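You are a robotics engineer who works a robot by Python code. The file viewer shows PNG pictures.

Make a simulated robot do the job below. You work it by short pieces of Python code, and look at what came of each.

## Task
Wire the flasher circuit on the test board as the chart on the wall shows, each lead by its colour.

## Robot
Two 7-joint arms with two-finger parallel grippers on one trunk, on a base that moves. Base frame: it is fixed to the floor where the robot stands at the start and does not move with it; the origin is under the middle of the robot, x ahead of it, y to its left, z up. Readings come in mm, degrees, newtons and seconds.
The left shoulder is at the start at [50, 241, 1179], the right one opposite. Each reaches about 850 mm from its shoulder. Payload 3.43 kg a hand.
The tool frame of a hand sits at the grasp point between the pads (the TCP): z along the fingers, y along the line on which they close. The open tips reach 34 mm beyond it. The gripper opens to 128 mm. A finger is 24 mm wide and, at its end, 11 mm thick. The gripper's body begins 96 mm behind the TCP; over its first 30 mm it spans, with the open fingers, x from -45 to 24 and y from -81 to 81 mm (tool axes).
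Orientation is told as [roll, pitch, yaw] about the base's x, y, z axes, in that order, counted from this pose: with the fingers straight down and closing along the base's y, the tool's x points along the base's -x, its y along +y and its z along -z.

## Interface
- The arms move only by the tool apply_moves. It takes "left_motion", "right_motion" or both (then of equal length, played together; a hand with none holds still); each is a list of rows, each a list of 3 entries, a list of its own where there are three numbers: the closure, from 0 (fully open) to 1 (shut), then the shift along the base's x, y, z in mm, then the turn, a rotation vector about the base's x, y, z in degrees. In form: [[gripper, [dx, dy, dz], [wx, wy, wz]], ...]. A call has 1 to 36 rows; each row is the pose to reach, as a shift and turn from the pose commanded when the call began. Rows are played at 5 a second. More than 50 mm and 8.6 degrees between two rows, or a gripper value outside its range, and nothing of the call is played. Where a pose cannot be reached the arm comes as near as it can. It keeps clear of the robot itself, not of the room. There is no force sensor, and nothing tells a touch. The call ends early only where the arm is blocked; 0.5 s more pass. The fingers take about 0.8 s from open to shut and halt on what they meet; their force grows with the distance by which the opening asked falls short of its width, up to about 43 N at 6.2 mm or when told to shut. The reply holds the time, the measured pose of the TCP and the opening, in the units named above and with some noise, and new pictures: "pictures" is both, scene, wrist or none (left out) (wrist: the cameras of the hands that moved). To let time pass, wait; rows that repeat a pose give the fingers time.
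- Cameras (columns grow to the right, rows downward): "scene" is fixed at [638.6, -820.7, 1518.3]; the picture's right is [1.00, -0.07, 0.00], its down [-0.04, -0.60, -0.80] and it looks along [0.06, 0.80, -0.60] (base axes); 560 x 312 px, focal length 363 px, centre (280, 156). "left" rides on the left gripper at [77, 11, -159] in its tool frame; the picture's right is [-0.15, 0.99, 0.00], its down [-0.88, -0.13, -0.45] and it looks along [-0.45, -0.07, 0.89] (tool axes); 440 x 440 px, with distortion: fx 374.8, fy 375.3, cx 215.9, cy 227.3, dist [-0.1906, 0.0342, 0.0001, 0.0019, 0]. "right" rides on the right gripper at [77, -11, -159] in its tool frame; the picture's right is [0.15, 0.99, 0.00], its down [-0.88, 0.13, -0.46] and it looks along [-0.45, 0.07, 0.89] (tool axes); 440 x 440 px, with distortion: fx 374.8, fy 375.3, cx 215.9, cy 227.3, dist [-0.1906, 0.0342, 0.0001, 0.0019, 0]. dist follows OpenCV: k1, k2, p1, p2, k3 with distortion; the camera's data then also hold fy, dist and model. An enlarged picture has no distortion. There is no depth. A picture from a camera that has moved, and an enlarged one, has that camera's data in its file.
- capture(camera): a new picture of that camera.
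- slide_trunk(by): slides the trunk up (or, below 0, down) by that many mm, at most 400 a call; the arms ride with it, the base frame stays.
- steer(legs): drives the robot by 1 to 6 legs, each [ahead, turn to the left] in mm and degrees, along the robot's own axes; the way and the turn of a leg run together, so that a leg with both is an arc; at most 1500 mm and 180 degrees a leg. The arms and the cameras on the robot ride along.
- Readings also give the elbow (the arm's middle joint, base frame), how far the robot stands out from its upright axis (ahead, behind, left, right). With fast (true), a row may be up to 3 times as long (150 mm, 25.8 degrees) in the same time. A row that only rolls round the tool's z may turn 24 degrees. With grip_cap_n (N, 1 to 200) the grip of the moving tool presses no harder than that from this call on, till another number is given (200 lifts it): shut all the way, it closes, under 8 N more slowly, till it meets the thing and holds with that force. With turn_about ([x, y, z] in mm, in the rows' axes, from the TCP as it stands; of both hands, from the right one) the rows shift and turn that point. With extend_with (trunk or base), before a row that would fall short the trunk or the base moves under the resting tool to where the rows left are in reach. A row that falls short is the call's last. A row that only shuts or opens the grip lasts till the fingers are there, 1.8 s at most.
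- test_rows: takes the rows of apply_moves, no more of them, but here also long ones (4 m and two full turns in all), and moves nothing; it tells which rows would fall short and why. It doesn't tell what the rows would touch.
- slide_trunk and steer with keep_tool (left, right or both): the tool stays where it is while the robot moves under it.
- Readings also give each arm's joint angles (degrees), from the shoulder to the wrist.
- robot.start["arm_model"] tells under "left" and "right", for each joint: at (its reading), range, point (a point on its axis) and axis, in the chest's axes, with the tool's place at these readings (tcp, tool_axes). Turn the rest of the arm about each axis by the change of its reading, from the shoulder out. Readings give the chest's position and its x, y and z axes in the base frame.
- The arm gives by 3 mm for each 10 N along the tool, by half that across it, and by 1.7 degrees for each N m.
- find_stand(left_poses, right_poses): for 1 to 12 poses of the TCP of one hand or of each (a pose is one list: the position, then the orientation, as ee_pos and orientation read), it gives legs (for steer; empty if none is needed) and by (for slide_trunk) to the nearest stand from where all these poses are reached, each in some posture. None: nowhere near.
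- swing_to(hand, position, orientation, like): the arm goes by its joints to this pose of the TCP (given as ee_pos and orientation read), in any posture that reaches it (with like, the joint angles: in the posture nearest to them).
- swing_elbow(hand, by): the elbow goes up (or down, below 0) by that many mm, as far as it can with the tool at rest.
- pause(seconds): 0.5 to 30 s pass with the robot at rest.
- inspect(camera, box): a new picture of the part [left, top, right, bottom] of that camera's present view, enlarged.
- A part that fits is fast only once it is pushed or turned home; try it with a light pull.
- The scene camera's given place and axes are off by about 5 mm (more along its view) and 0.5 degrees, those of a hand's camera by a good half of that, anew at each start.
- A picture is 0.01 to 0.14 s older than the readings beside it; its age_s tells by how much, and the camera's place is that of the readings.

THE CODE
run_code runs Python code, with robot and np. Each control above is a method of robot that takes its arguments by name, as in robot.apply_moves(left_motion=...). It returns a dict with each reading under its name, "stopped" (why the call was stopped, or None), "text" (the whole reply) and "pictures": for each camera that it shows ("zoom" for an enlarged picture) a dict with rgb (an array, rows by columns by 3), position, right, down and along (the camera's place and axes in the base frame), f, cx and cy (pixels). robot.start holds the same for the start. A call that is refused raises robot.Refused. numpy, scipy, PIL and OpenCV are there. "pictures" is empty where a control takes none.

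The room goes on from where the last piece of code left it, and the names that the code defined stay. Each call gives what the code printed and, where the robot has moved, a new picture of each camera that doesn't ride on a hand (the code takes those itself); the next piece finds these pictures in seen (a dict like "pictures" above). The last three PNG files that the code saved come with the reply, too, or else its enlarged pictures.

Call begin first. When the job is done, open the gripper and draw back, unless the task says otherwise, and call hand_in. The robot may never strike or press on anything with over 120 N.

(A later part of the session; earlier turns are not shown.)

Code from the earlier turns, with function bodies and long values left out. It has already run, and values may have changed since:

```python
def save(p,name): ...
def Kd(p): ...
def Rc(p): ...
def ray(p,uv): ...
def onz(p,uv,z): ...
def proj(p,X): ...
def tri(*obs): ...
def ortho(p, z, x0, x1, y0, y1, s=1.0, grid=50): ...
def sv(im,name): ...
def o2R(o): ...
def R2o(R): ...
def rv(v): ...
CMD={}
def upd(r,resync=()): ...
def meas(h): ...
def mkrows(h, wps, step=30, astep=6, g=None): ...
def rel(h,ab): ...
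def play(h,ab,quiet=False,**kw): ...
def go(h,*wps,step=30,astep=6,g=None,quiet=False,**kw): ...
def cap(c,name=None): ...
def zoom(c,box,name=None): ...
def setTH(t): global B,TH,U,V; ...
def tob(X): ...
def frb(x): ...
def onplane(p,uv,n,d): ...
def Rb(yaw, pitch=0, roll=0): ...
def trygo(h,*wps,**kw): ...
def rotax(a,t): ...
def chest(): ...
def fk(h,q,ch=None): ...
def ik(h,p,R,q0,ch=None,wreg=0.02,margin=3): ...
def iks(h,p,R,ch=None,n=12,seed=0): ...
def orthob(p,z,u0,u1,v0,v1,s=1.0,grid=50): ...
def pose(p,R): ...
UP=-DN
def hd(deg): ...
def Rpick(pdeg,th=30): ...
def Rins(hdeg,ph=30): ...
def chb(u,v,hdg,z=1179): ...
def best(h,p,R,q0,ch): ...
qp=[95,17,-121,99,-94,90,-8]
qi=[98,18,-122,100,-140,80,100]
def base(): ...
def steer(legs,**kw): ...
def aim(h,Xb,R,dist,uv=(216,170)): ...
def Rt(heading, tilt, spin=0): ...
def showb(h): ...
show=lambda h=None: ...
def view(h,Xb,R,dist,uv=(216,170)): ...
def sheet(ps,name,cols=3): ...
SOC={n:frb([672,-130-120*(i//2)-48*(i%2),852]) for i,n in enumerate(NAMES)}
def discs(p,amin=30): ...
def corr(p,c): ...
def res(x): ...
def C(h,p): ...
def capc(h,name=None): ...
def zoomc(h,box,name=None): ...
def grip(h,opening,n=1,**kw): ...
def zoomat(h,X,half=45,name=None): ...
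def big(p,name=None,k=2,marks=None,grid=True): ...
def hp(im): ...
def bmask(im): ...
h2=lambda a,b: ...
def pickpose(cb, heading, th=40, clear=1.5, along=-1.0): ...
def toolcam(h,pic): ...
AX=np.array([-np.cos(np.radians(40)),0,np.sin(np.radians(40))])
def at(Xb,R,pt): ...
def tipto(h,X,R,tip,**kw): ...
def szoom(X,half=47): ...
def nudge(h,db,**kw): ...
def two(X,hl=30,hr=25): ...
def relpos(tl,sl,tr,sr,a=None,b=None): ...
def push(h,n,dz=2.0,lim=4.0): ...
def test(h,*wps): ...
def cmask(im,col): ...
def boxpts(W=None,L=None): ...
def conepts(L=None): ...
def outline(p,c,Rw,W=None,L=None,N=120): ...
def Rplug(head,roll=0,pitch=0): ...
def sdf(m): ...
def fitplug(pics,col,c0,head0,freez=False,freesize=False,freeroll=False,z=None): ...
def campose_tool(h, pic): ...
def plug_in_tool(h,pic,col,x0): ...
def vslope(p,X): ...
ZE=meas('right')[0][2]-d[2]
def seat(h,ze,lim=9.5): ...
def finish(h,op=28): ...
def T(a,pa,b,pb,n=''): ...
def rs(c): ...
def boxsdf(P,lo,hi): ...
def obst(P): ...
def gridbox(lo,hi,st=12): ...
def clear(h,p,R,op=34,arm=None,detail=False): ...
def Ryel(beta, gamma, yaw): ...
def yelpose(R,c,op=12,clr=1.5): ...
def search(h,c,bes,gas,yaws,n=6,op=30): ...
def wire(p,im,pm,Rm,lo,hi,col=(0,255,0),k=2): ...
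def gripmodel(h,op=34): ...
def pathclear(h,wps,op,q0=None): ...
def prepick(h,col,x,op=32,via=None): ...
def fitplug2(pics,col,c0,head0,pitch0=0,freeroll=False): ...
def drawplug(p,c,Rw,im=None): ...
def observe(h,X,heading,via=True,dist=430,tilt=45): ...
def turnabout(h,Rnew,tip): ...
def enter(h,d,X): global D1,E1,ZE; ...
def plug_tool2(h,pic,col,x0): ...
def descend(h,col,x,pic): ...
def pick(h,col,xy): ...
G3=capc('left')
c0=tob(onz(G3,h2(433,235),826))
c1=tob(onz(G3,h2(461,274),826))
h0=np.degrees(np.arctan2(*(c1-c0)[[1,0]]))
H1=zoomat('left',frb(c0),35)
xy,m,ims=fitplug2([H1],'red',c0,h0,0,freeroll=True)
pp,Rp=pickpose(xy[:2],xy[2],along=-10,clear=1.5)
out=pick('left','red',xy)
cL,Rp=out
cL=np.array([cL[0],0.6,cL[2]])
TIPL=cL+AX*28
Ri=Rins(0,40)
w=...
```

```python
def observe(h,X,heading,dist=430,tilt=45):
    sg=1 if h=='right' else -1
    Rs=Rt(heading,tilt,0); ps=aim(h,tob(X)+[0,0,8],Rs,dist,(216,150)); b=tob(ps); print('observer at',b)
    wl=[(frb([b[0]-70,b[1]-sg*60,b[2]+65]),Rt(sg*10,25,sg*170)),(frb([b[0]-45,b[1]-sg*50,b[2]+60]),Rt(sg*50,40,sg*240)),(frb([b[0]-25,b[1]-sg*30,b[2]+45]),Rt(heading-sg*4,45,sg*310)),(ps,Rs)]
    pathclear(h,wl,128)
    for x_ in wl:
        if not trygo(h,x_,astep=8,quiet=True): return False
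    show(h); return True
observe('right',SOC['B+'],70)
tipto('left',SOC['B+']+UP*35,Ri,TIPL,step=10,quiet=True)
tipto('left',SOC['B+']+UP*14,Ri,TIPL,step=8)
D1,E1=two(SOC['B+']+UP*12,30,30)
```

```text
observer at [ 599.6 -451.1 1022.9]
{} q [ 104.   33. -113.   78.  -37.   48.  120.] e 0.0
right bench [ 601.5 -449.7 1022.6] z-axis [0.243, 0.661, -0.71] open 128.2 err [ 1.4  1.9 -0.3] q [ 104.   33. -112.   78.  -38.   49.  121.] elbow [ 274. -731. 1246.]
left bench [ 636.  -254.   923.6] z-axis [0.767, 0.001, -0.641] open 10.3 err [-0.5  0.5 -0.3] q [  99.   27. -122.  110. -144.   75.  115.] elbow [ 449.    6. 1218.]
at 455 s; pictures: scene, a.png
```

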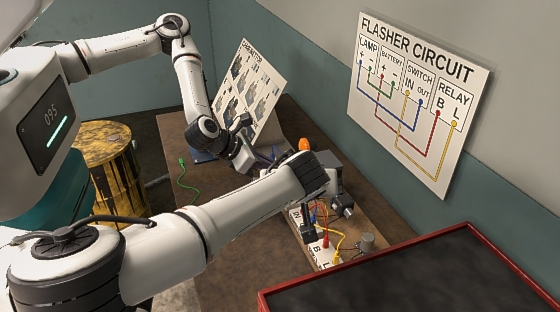

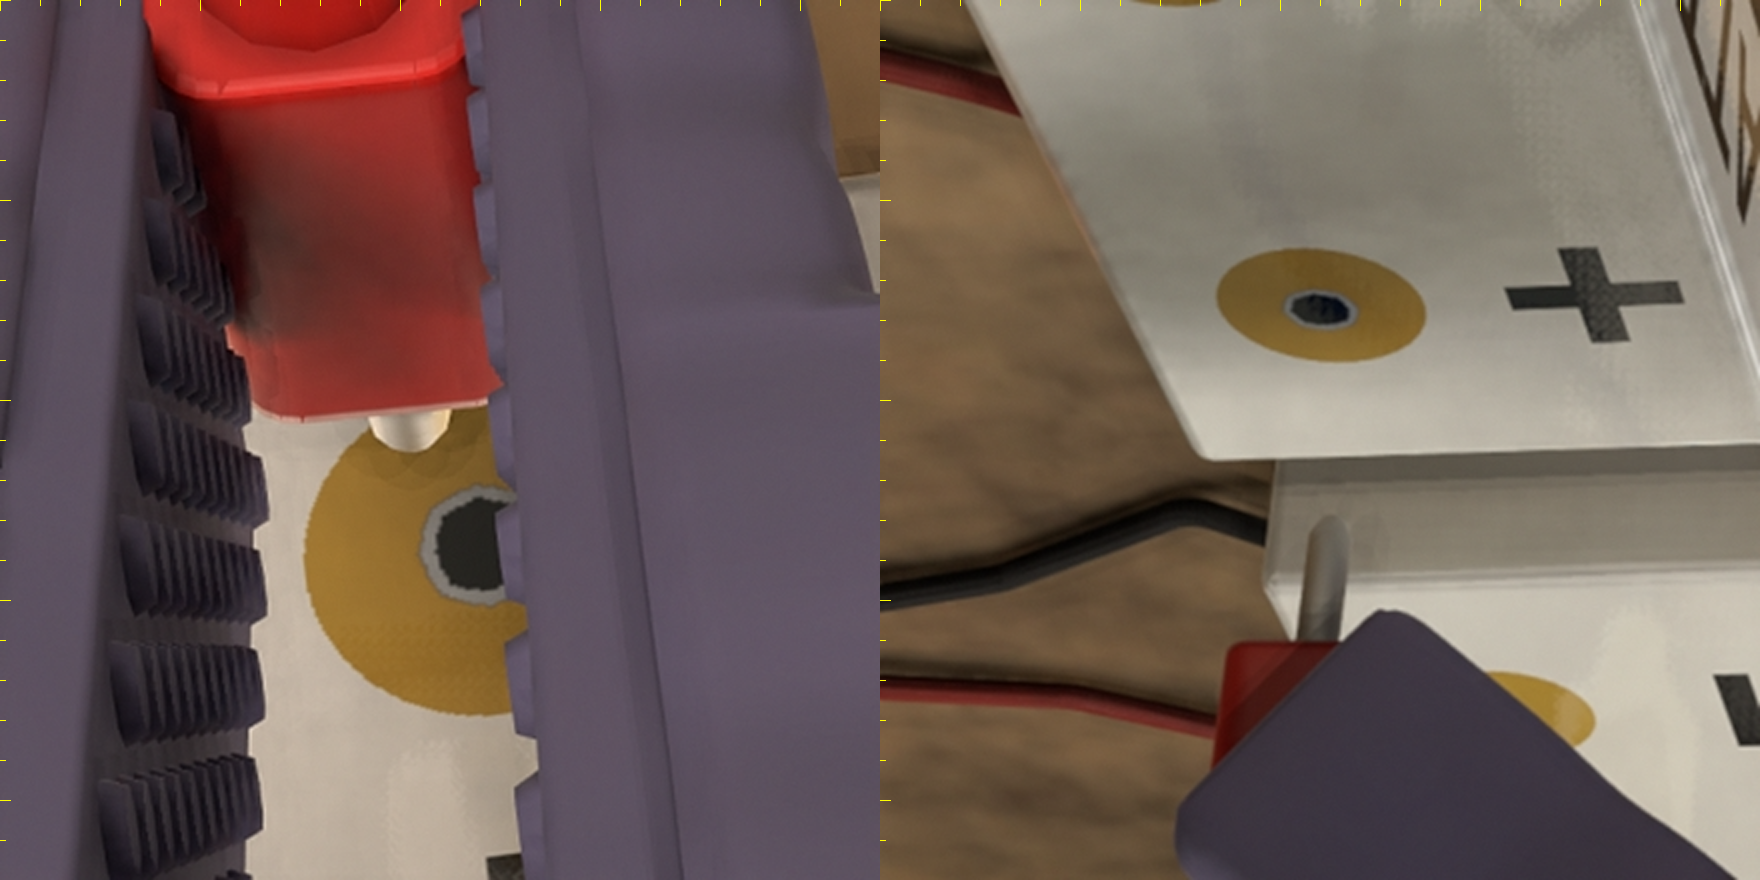

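```python
d=relpos((412,429),(483,545),(452,516),(440,309))
print('vertical slope',vslope(E1,SOC['B+']+UP*14),'pin',(438-449)/(638-540))
nudge('left',[-d[0],-d[1],-d[2]+3.5])
D1,E1=two(SOC['B+']+UP*8,28,28)
```

```text
tip [ 663.  -254.4  878.1] [0.5 0.5] soc [ 665.3 -256.2  860.7] [0.4 0.4] rel [-2.32, 1.73, 17.36]
vertical slope -0.11752676468697963 pin -0.11224489795918367
left bench [ 636.7 -255.7  909.2] z-axis [0.767, 0.001, -0.641] open 10.3 err [-2.2 -0.  -0.8] q [  97.   26. -122.  108. -146.   74.  115.] elbow [ 452.    5. 1209.]
at 456 s; pictures: scene, a.png
```

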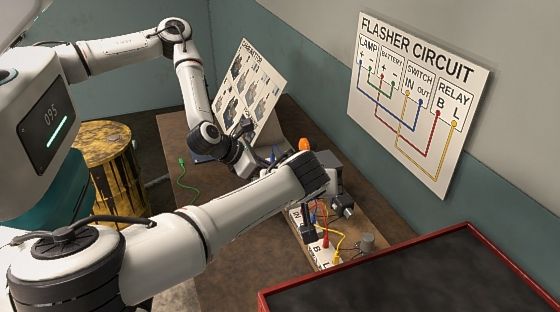

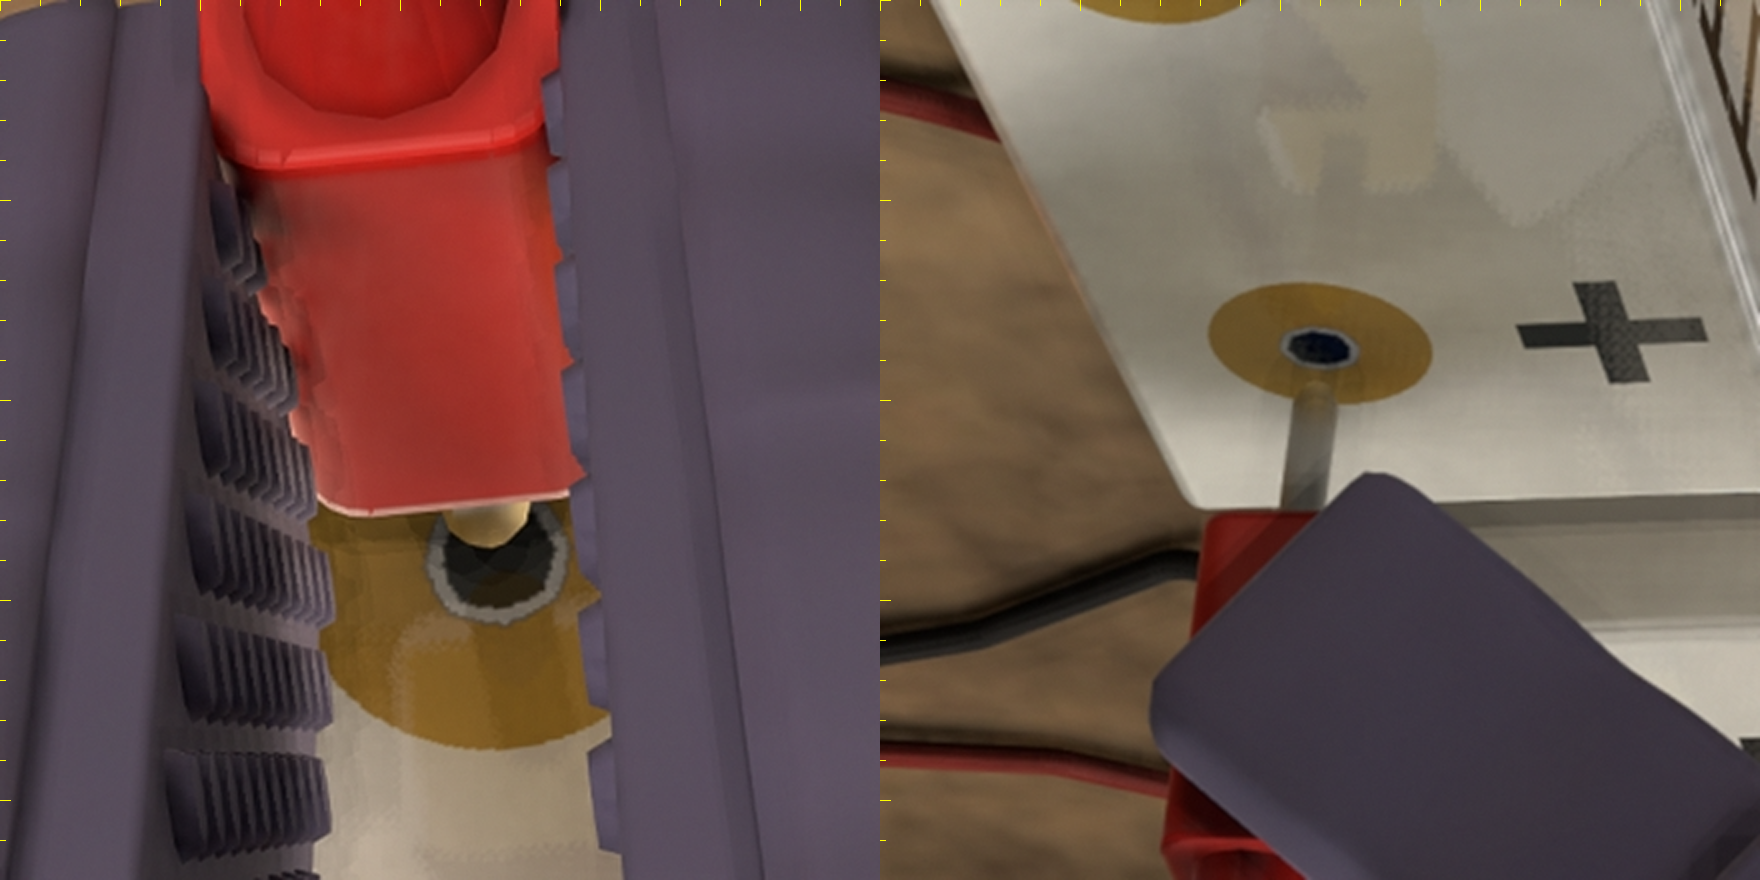

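```python
d=relpos((489,524),(497,559),(438,380),(439,347))
enter('left',d,SOC['B+']); ia=np.hstack([big(D1,k=1),big(E1,k=1)])
if ZE-meas('left')[0][2]>3:
    seat('left',ZE+0.7,lim=8.5)
D1,E1=two(SOC['B+']+UP*14,33,30); sv(ia,'b.png')
```

```text
tip [ 664.7 -257.1  863.8] [0.1 0.1] soc [ 664.7 -257.1  861. ] [0.1 0.1] rel [-0.03, 0.02, 2.82]
cmd z 906.0 meas 906.5 err [0.2 0.  0.5] rot [-0.1 -0.1  0. ] open 10.3
cmd z 904.0 meas 904.5 err [-0.8 -1.9  0.5] rot [ 0.  -0.1  0.1] open 10.3
cmd z 902.0 meas 903.4 err [-1.4 -0.2  1.4] rot [ 0.1 -0.2  0.2] open 10.3
depth 2.9751725044916384
at 459 s; pictures: scene, a.png, b.png
```

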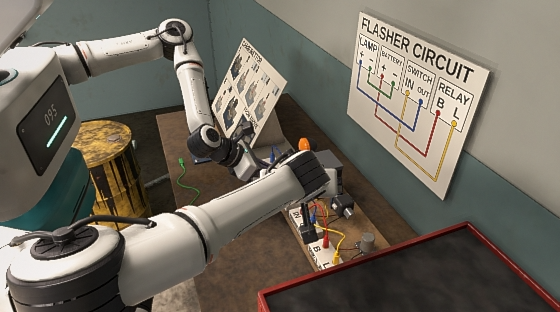

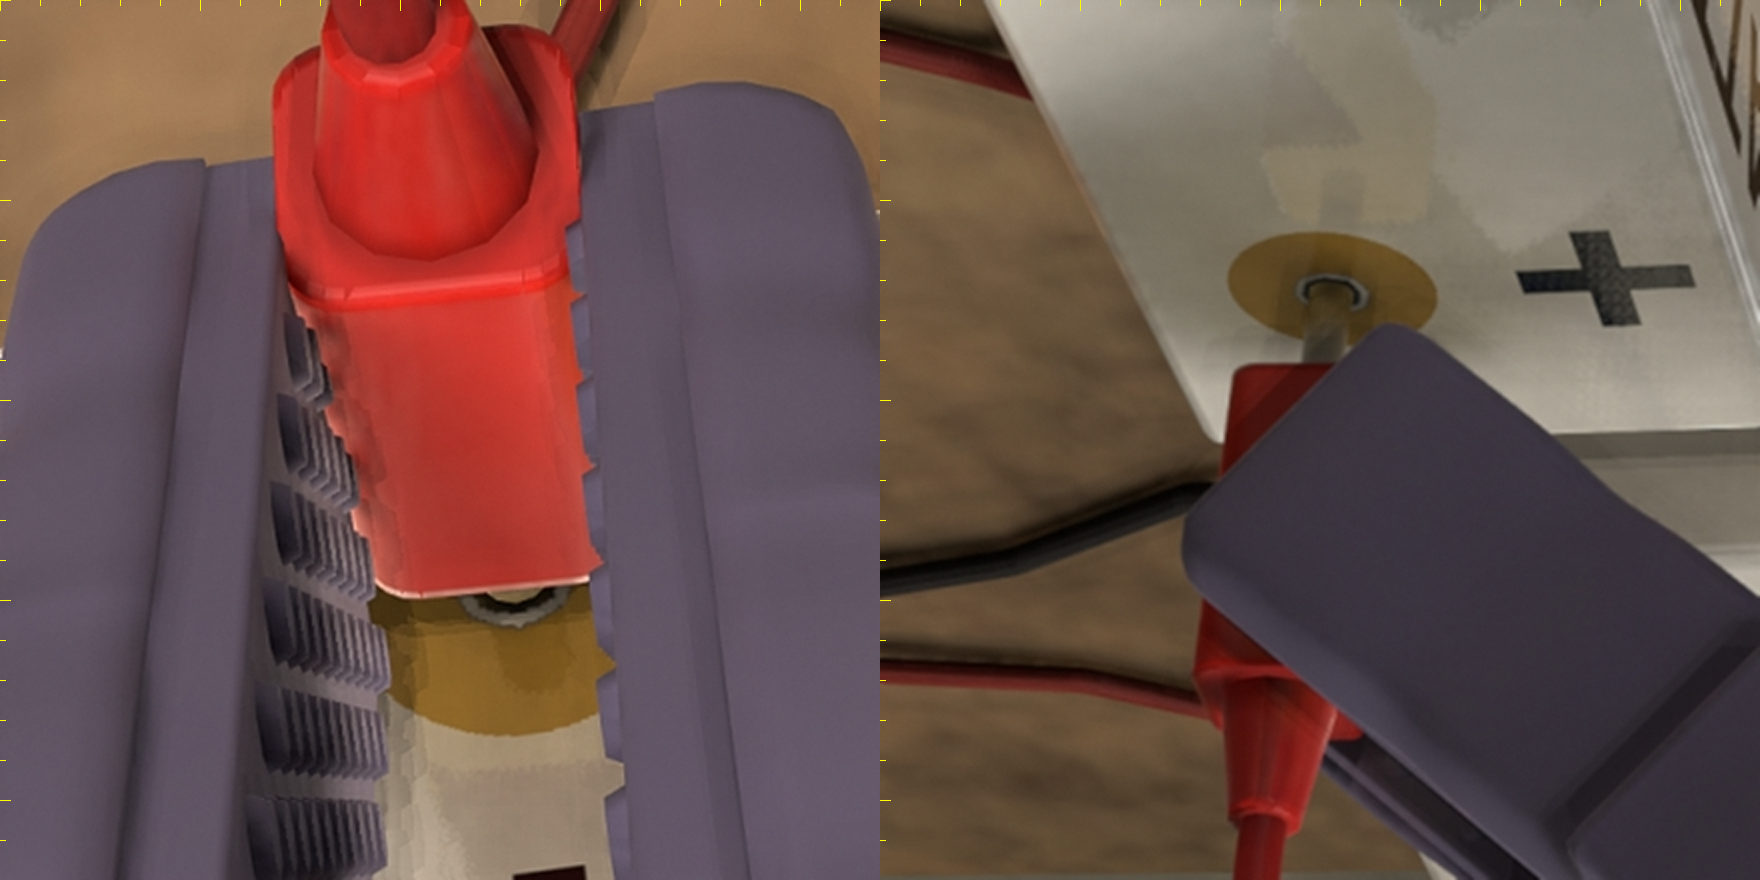

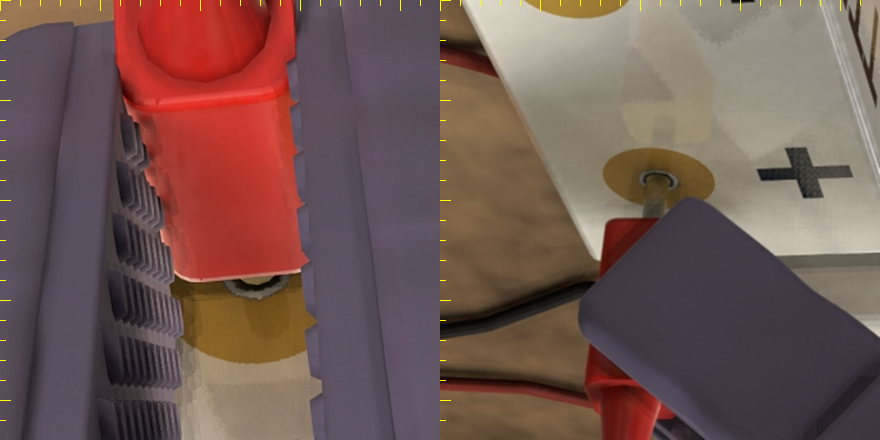

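```python
seat('left',ZE+1.0,lim=8.5)
D1,E1=two(SOC['B+']+UP*14,33,30)
```

```text
depth 6.6 lag 0.3 [-1.  -0.6] | depth 8.4 lag -0.0 [-1.   0.2] | depth 8.9 lag 1.0 [0.3 0.7] | depth 9.4 lag 2.0 [0.3 0.7] | depth 9.3 lag 3.6 [0.1 0.4] | depth 10.3 lag 4.1 [-1.1  0.3] | depth 10.6 lag 5.3 [-1.5  0.3] | depth 10.8 lag 6.6 [-1.6  0.4] | depth 15.1 lag 3.8 [-0.9  0.8] | depth 15.2 lag 5.2 [-0.9  0.8] | depth 15.3 lag 6.6 [-1.   0.8] |
at 463 s; pictures: scene, a.png
```

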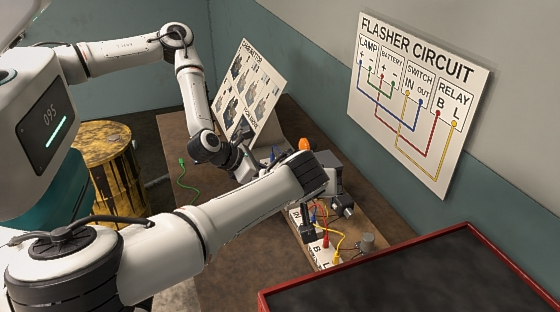

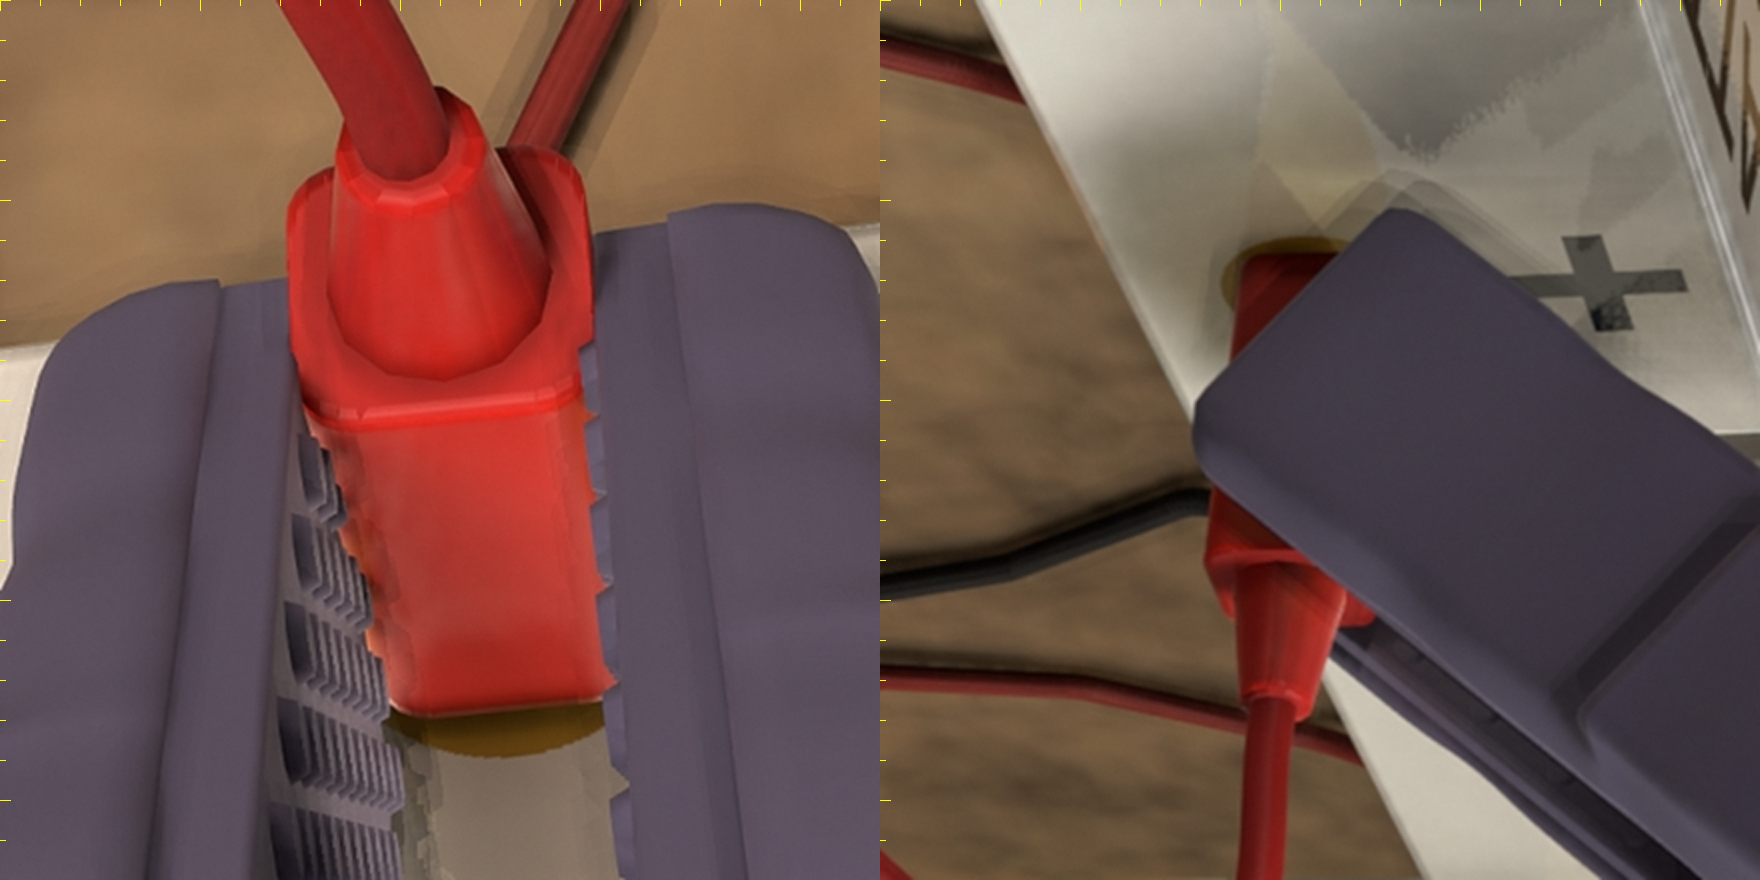

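```python
finish('left')
D1,E1=two(SOC['B+']+UP*15,37,28); sv(np.hstack([big(D1,k=1),big(E1,k=1)]),'a.png')
p,R=CMD['left']; go('left',(p+frb([-30,0,70]),R),step=20,quiet=True)
trygo('left',(frb([540,-200,1050]),Rt(0,25,-170)),astep=8)
trygo('right',(frb([560,-470,1080]),Rt(70,45,360)))
r=steer([[0,12]],keep_tool='right')
grip('left',128,quiet=True)
for x_ in [(frb([470,-60,1070]),Rt(20,12,-90)),(frb([420,-10,1030]),Rt(90,10,0))]:
    if not trygo('left',x_,astep=8,quiet=True): break
H1=zoomat('left',frb([410,6,826]),40)
xy,m,ims=fitplug2([H1],'green',[410,6],90,0,freeroll=True)
G3=capc('left'); sheet([ims[0],big(G3)],'b.png',2)
```

```text
pull 2 mm: tool rose 0.1
left bench [ 604.2 -256.5  920.2] z-axis [0.765, 0.001, -0.644] open 28.1 err [-0.  -0.1 -0.8] q [  99.   25. -122.  116. -145.   80.  119.] elbow [ 452.    2. 1220.]
left bench [ 540.  -199.4 1047.8] z-axis [0.424, -0.004, -0.906] open 28.1 err [-0.2  0.6 -2.2] q [ 118.   44. -106.  122.  -96.   81.   79.] elbow [ 399.  100. 1298.]
right bench [ 559.  -469.1 1079.2] z-axis [0.245, 0.661, -0.71] open 128.2 err [-1.2  0.5 -0.8] q [ 113.   41. -113.   88.  -38.   52.  126.] elbow [ 233. -759. 1277.]
stopped None base [  48.4 -279.4   -0.1] stands [591.0, 280.0, 506.0, 574.0]
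plug u,v,head,pitch,roll [408.04, 4.63, 89.98, 20.92, -0.46] med res 0.65 cost 23.3
at 478 s; pictures: scene, a.png, b.png
```

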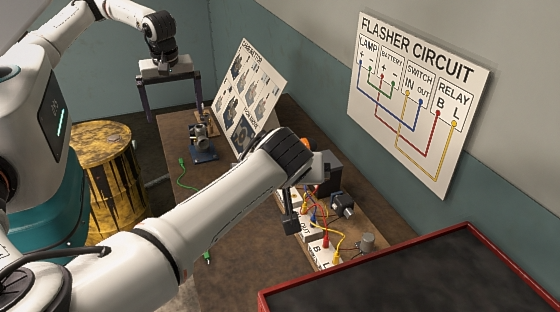

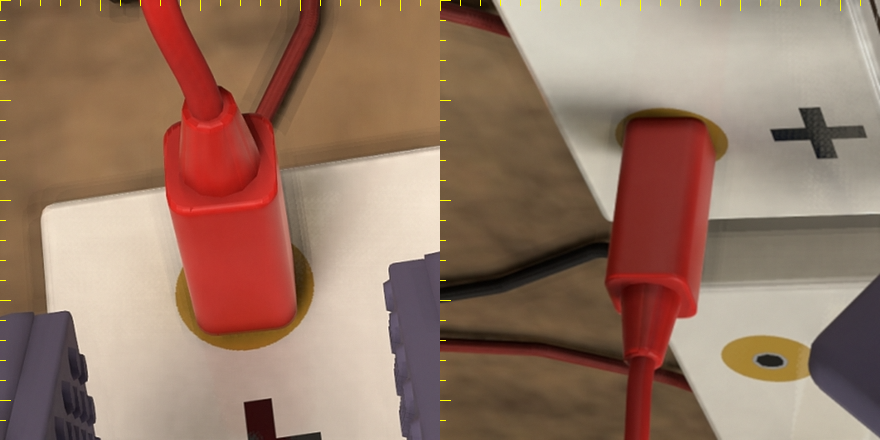

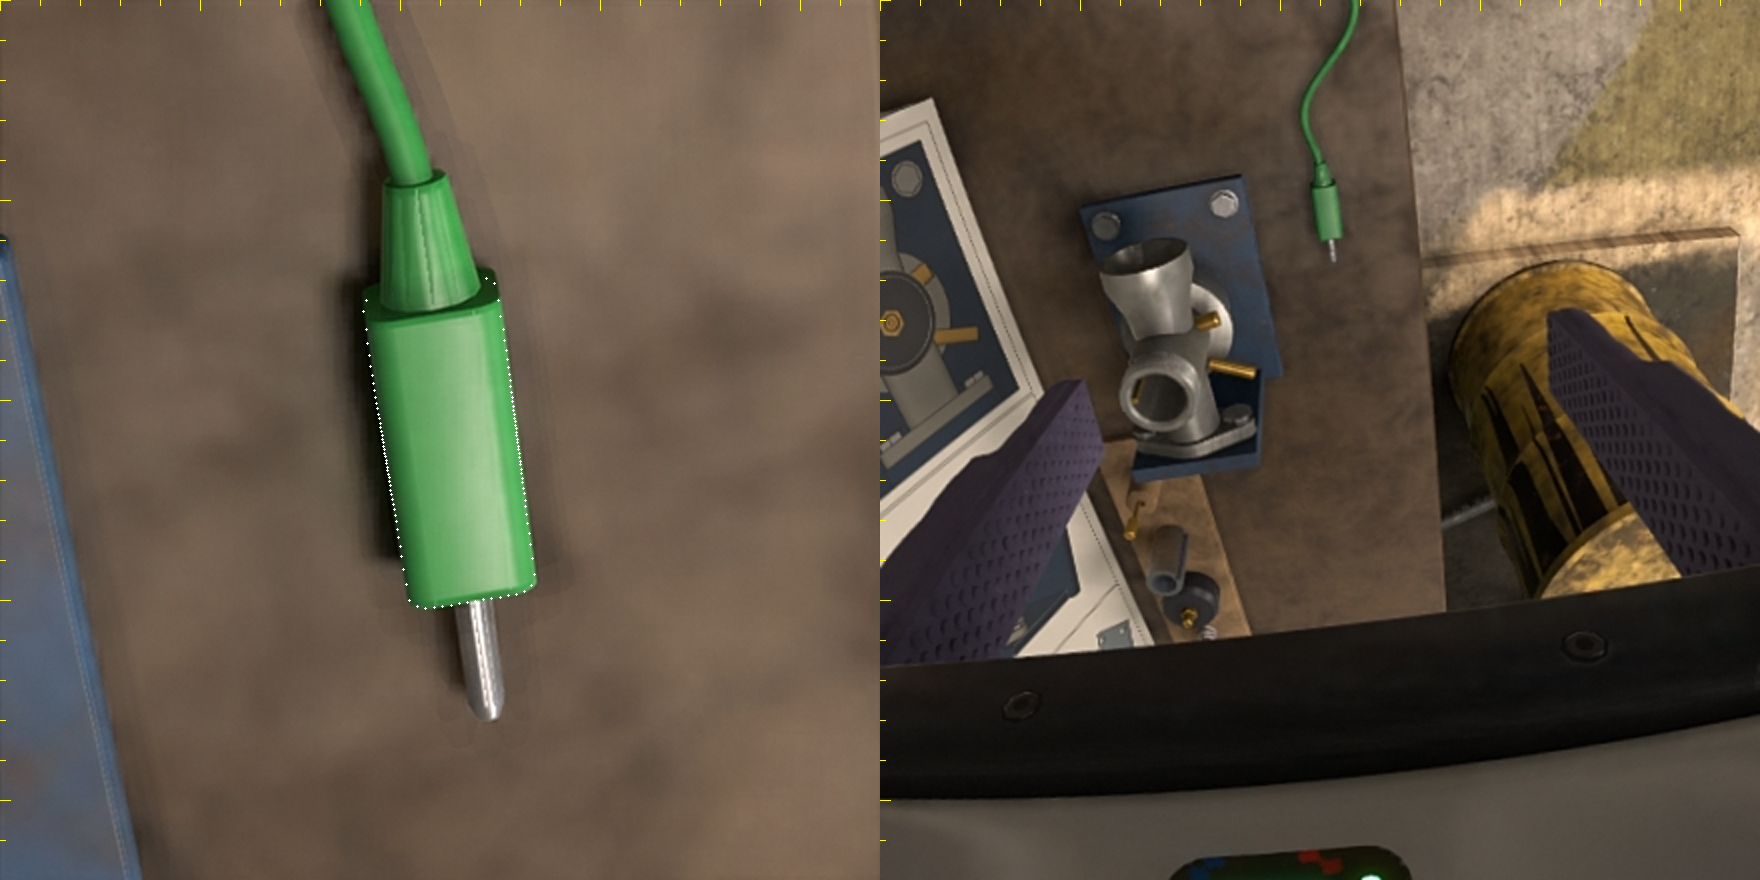

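```python
xy,ims=fitplug([H1],'green',[408,5],90); xy=xy[:3]
print('plate edge',tob(onz(G3,h2(362,176),826)),tob(onz(G3,h2(400,375),826)))
out=pick('left','green',xy)
```

```text
plug u,v,head,z,W,L,roll [407.99, 5.35, 90.34, 826.0, 11.7, 26.6, 0.0] med res 1.03
plate edge [444.3 -17.5 826. ] [445.6  91.5 826. ]
{'carb': (-2, [408.0, -17.0, 894.0])} q [  95.   26. -126.  113. -100.   97.   -0.] e 0.0
left bench [408.1 -17.6 878.2] z-axis [-0.004, 0.644, -0.765] open 32.0 err [ 0.  -0.3  0.9] q [  98.   26. -124.  115.  -98.   99.   -1.] elbow [ 387.   86. 1214.]
plug u,v,head,pitch,roll [408.66, 4.52, 90.35, -0.81, -0.18] med res 0.31 cost 10.3
in tool: cen [15.1 -2.7 54.7] axis [-0.774, -0.001, 0.633] corner along -10.7 corner height 24.0
move [  3.5   0.9 -22. ]
left bench [411.7 -16.3 855.9] z-axis [-0.004, 0.644, -0.765] open 32.0 err [0.1 0.1 0.7] q [  95.   25. -127.  113. -100.   97.   -1.] elbow [ 389.   77. 1206.]
plug u,v,head,pitch,roll [408.27, 5.92, 90.26, -0.96, -0.99] med res 0.39 cost 12.9
in tool: cen [ 2.   1.  36.6] axis [-0.776, -0.002, 0.631] corner along -9.5 corner height 1.8
left bench [411.6 -16.3 855.7] z-axis [-0.004, 0.644, -0.765] open 10.5 err [-0.   0.1  0.5] q [  95.   25. -127.  113. -100.   97.   -1.] elbow [ 389.   77. 1206.]
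at 485 s; pictures: scene, a.png
```

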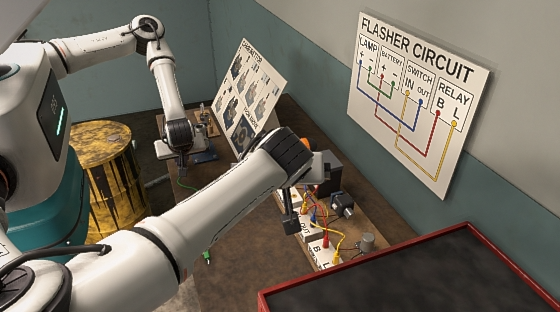

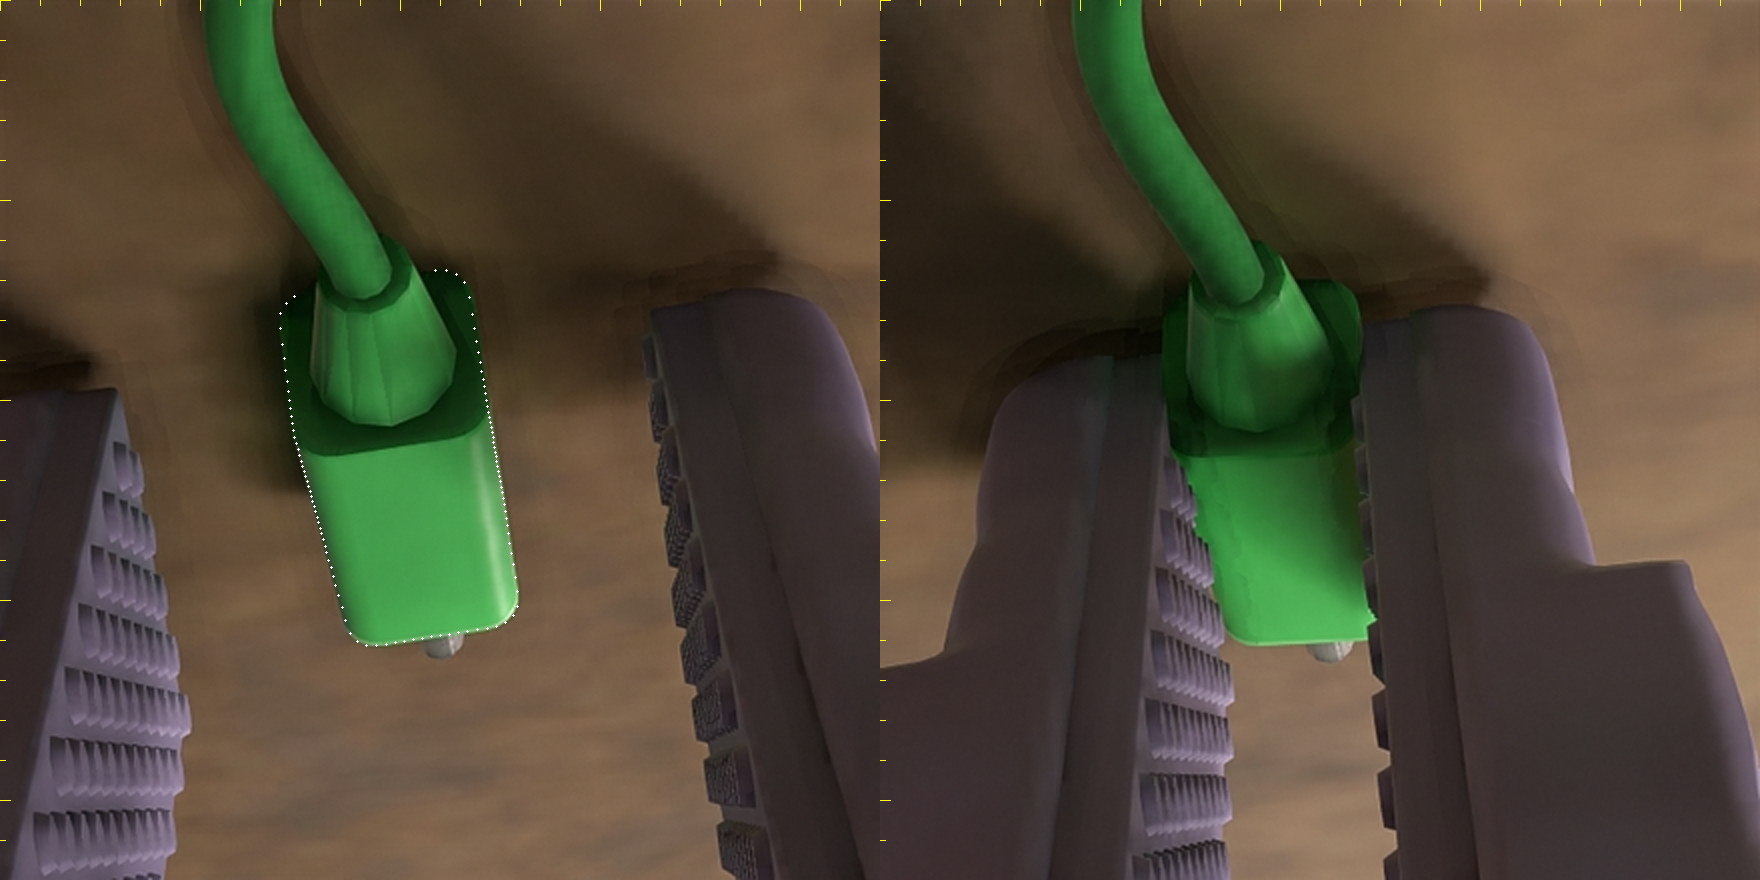

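```python
cL,Rp=out; cL=np.array([cL[0],0.6,cL[2]]); TIPL=cL+AX*28
Ri=Rins(3,40)
w=[at([406,0,860],Rp,cL),at([410,-30,925],Rpick(90,35),cL),at([480,-85,950],Rpick(85,28),cL),at([555,-155,940],Rt(45,25,-90),cL),at([595,-178,930],Rt(3,38,180),cL),at([630,-185,930],Ri,cL)]
pathclear('left',w,12)
trygo('left',*w[:3],step=12,astep=6) and trygo('left',*w[3:],step=12,astep=6)
Rs=Rt(68,45,0); ps=aim('right',tob(SOC['L-'])+[0,0,8],Rs,430,(216,150))
trygo('right',(ps+UP*30,Rs),(ps,Rs))
tipto('left',SOC['L-']+UP*35,Ri,TIPL,step=10,quiet=True)
tipto('left',SOC['L-']+UP*14,Ri,TIPL,step=8)
D1,E1=two(SOC['L-']+UP*12,30,30)
G1=capc('left'); G2=capc('right'); sheet([G1,G2],'b.png',2)
```

```text
{'carb': (7, [409.0, -19.0, 872.0]), 'blocks': (61, [601.0, -186.0, 952.0])} q [  92.   27. -109.  114. -147.   79.  103.] e 0.0
left bench [ 478.4 -101.3  982.7] z-axis [0.043, 0.466, -0.884] open 10.4 err [-0.6 -1.  -0.6] q [ 110.   22. -113.  104.  -84.   98.  -18.] elbow [ 379.   61. 1283.]
left bench [ 599.4 -186.4  952.1] z-axis [0.767, 0.039, -0.64] open 10.4 err [-1.1 -0.8  0.1] q [  97.   26. -114.  114. -145.   76.  108.] elbow [ 386.   82. 1213.]
right bench [ 593.6 -381.  1023.5] z-axis [0.262, 0.656, -0.708] open 128.2 err [ 1.  -0.2  0.5] q [ 112.   46. -120.   98.  -48.   35.  141.] elbow [ 319. -733. 1268.]
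left bench [ 635.2 -188.4  924.3] z-axis [0.766, 0.038, -0.641] open 10.4 err [-0.3 -0.7 -0.1] q [  92.   24. -115.  104. -148.   70.  106.] elbow [ 393.   72. 1198.]
at 497 s; pictures: scene, a.png, b.png
```

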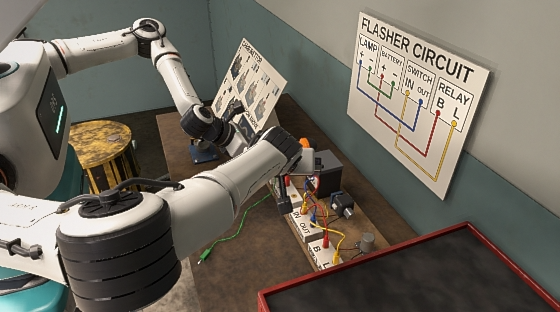

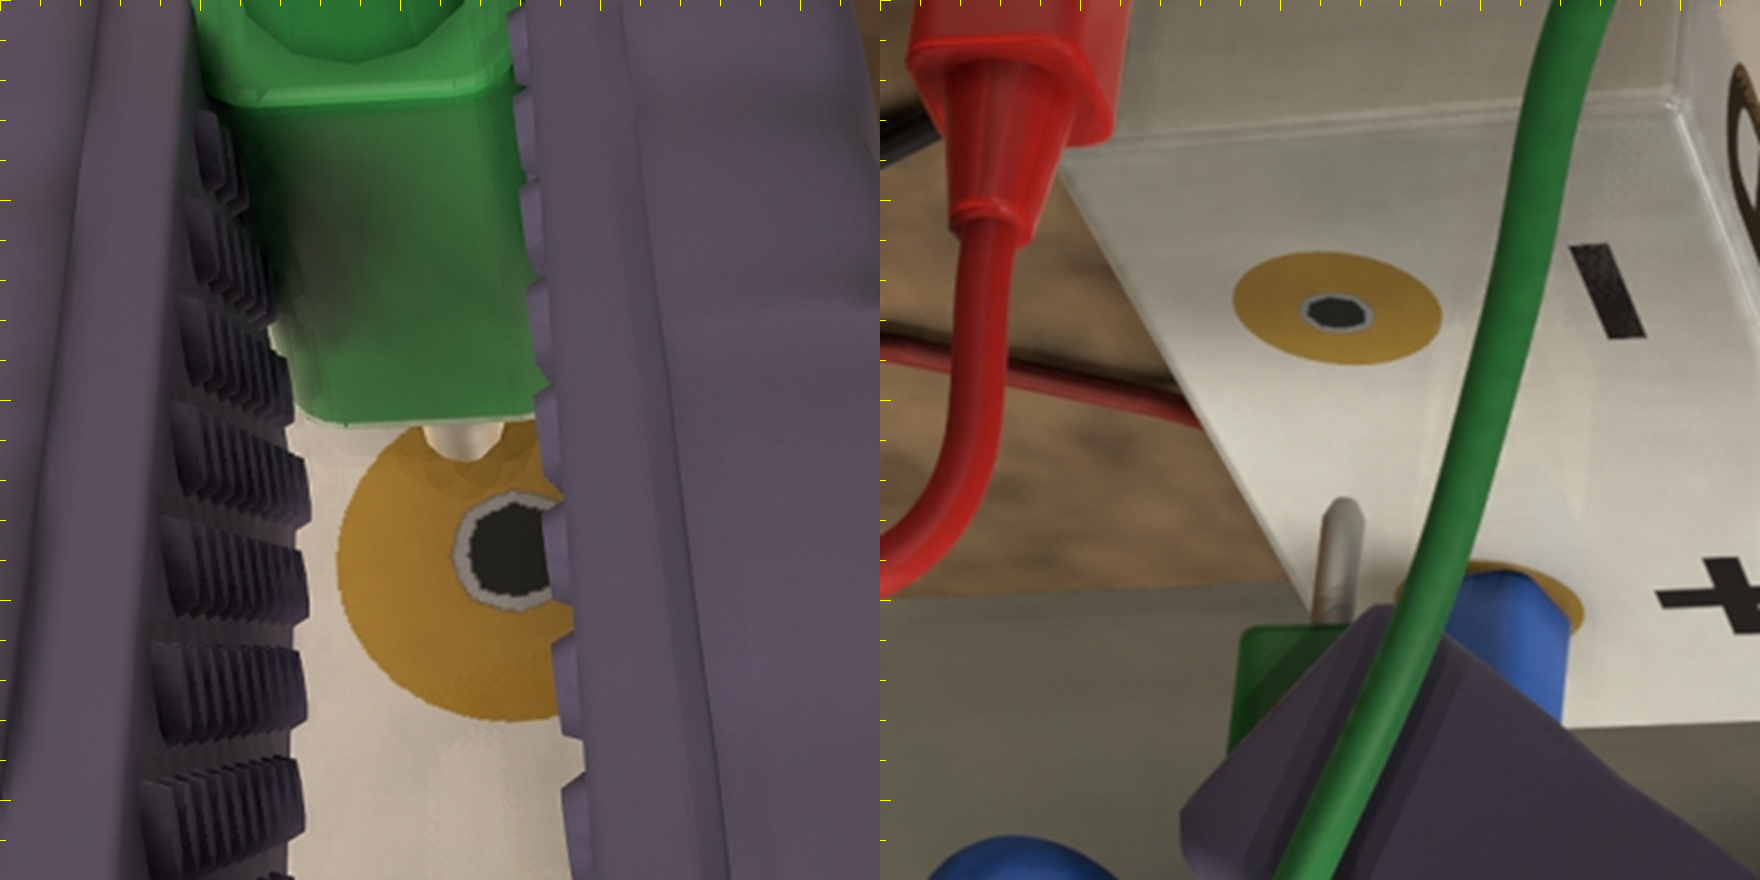

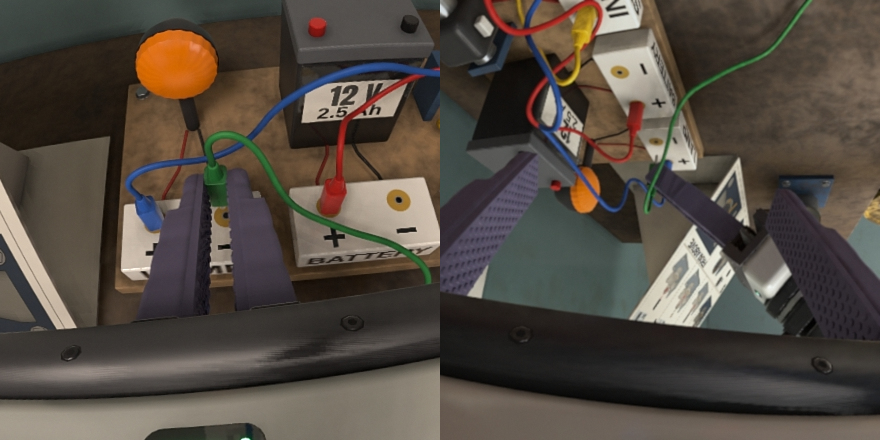

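```python
SZ=szoom(frb([400,-380,826]),40); im0=big(SZ)
d=relpos((466,439),(516,551),(464,498),(456,313))
print('vertical slope',vslope(E1,SOC['L-']+UP*14),'pin',(453-463)/(620-525))
nudge('left',[-d[0],-d[1],-d[2]+3.5])
D1,E1=two(SOC['L-']+UP*8,28,28)
SZ2=szoom(frb([400,-380,826]),40); sv(np.vstack([im0,big(SZ2)]),'b.png')
```

```text
tip [ 661.9 -187.   876.6] [0.3 0.3] soc [ 663.9 -187.9  860.6] [0.3 0.3] rel [-2.0, 0.89, 15.92]
vertical slope -0.11314484403018188 pin -0.10526315789473684
left bench [ 637.6 -190.1  911.4] z-axis [0.766, 0.038, -0.641] open 10.4 err [ 0.4 -1.3 -0.6] q [  91.   23. -116.  103. -150.   70.  106.] elbow [ 394.   65. 1190.]
at 499 s; pictures: scene, a.png, b.png
```

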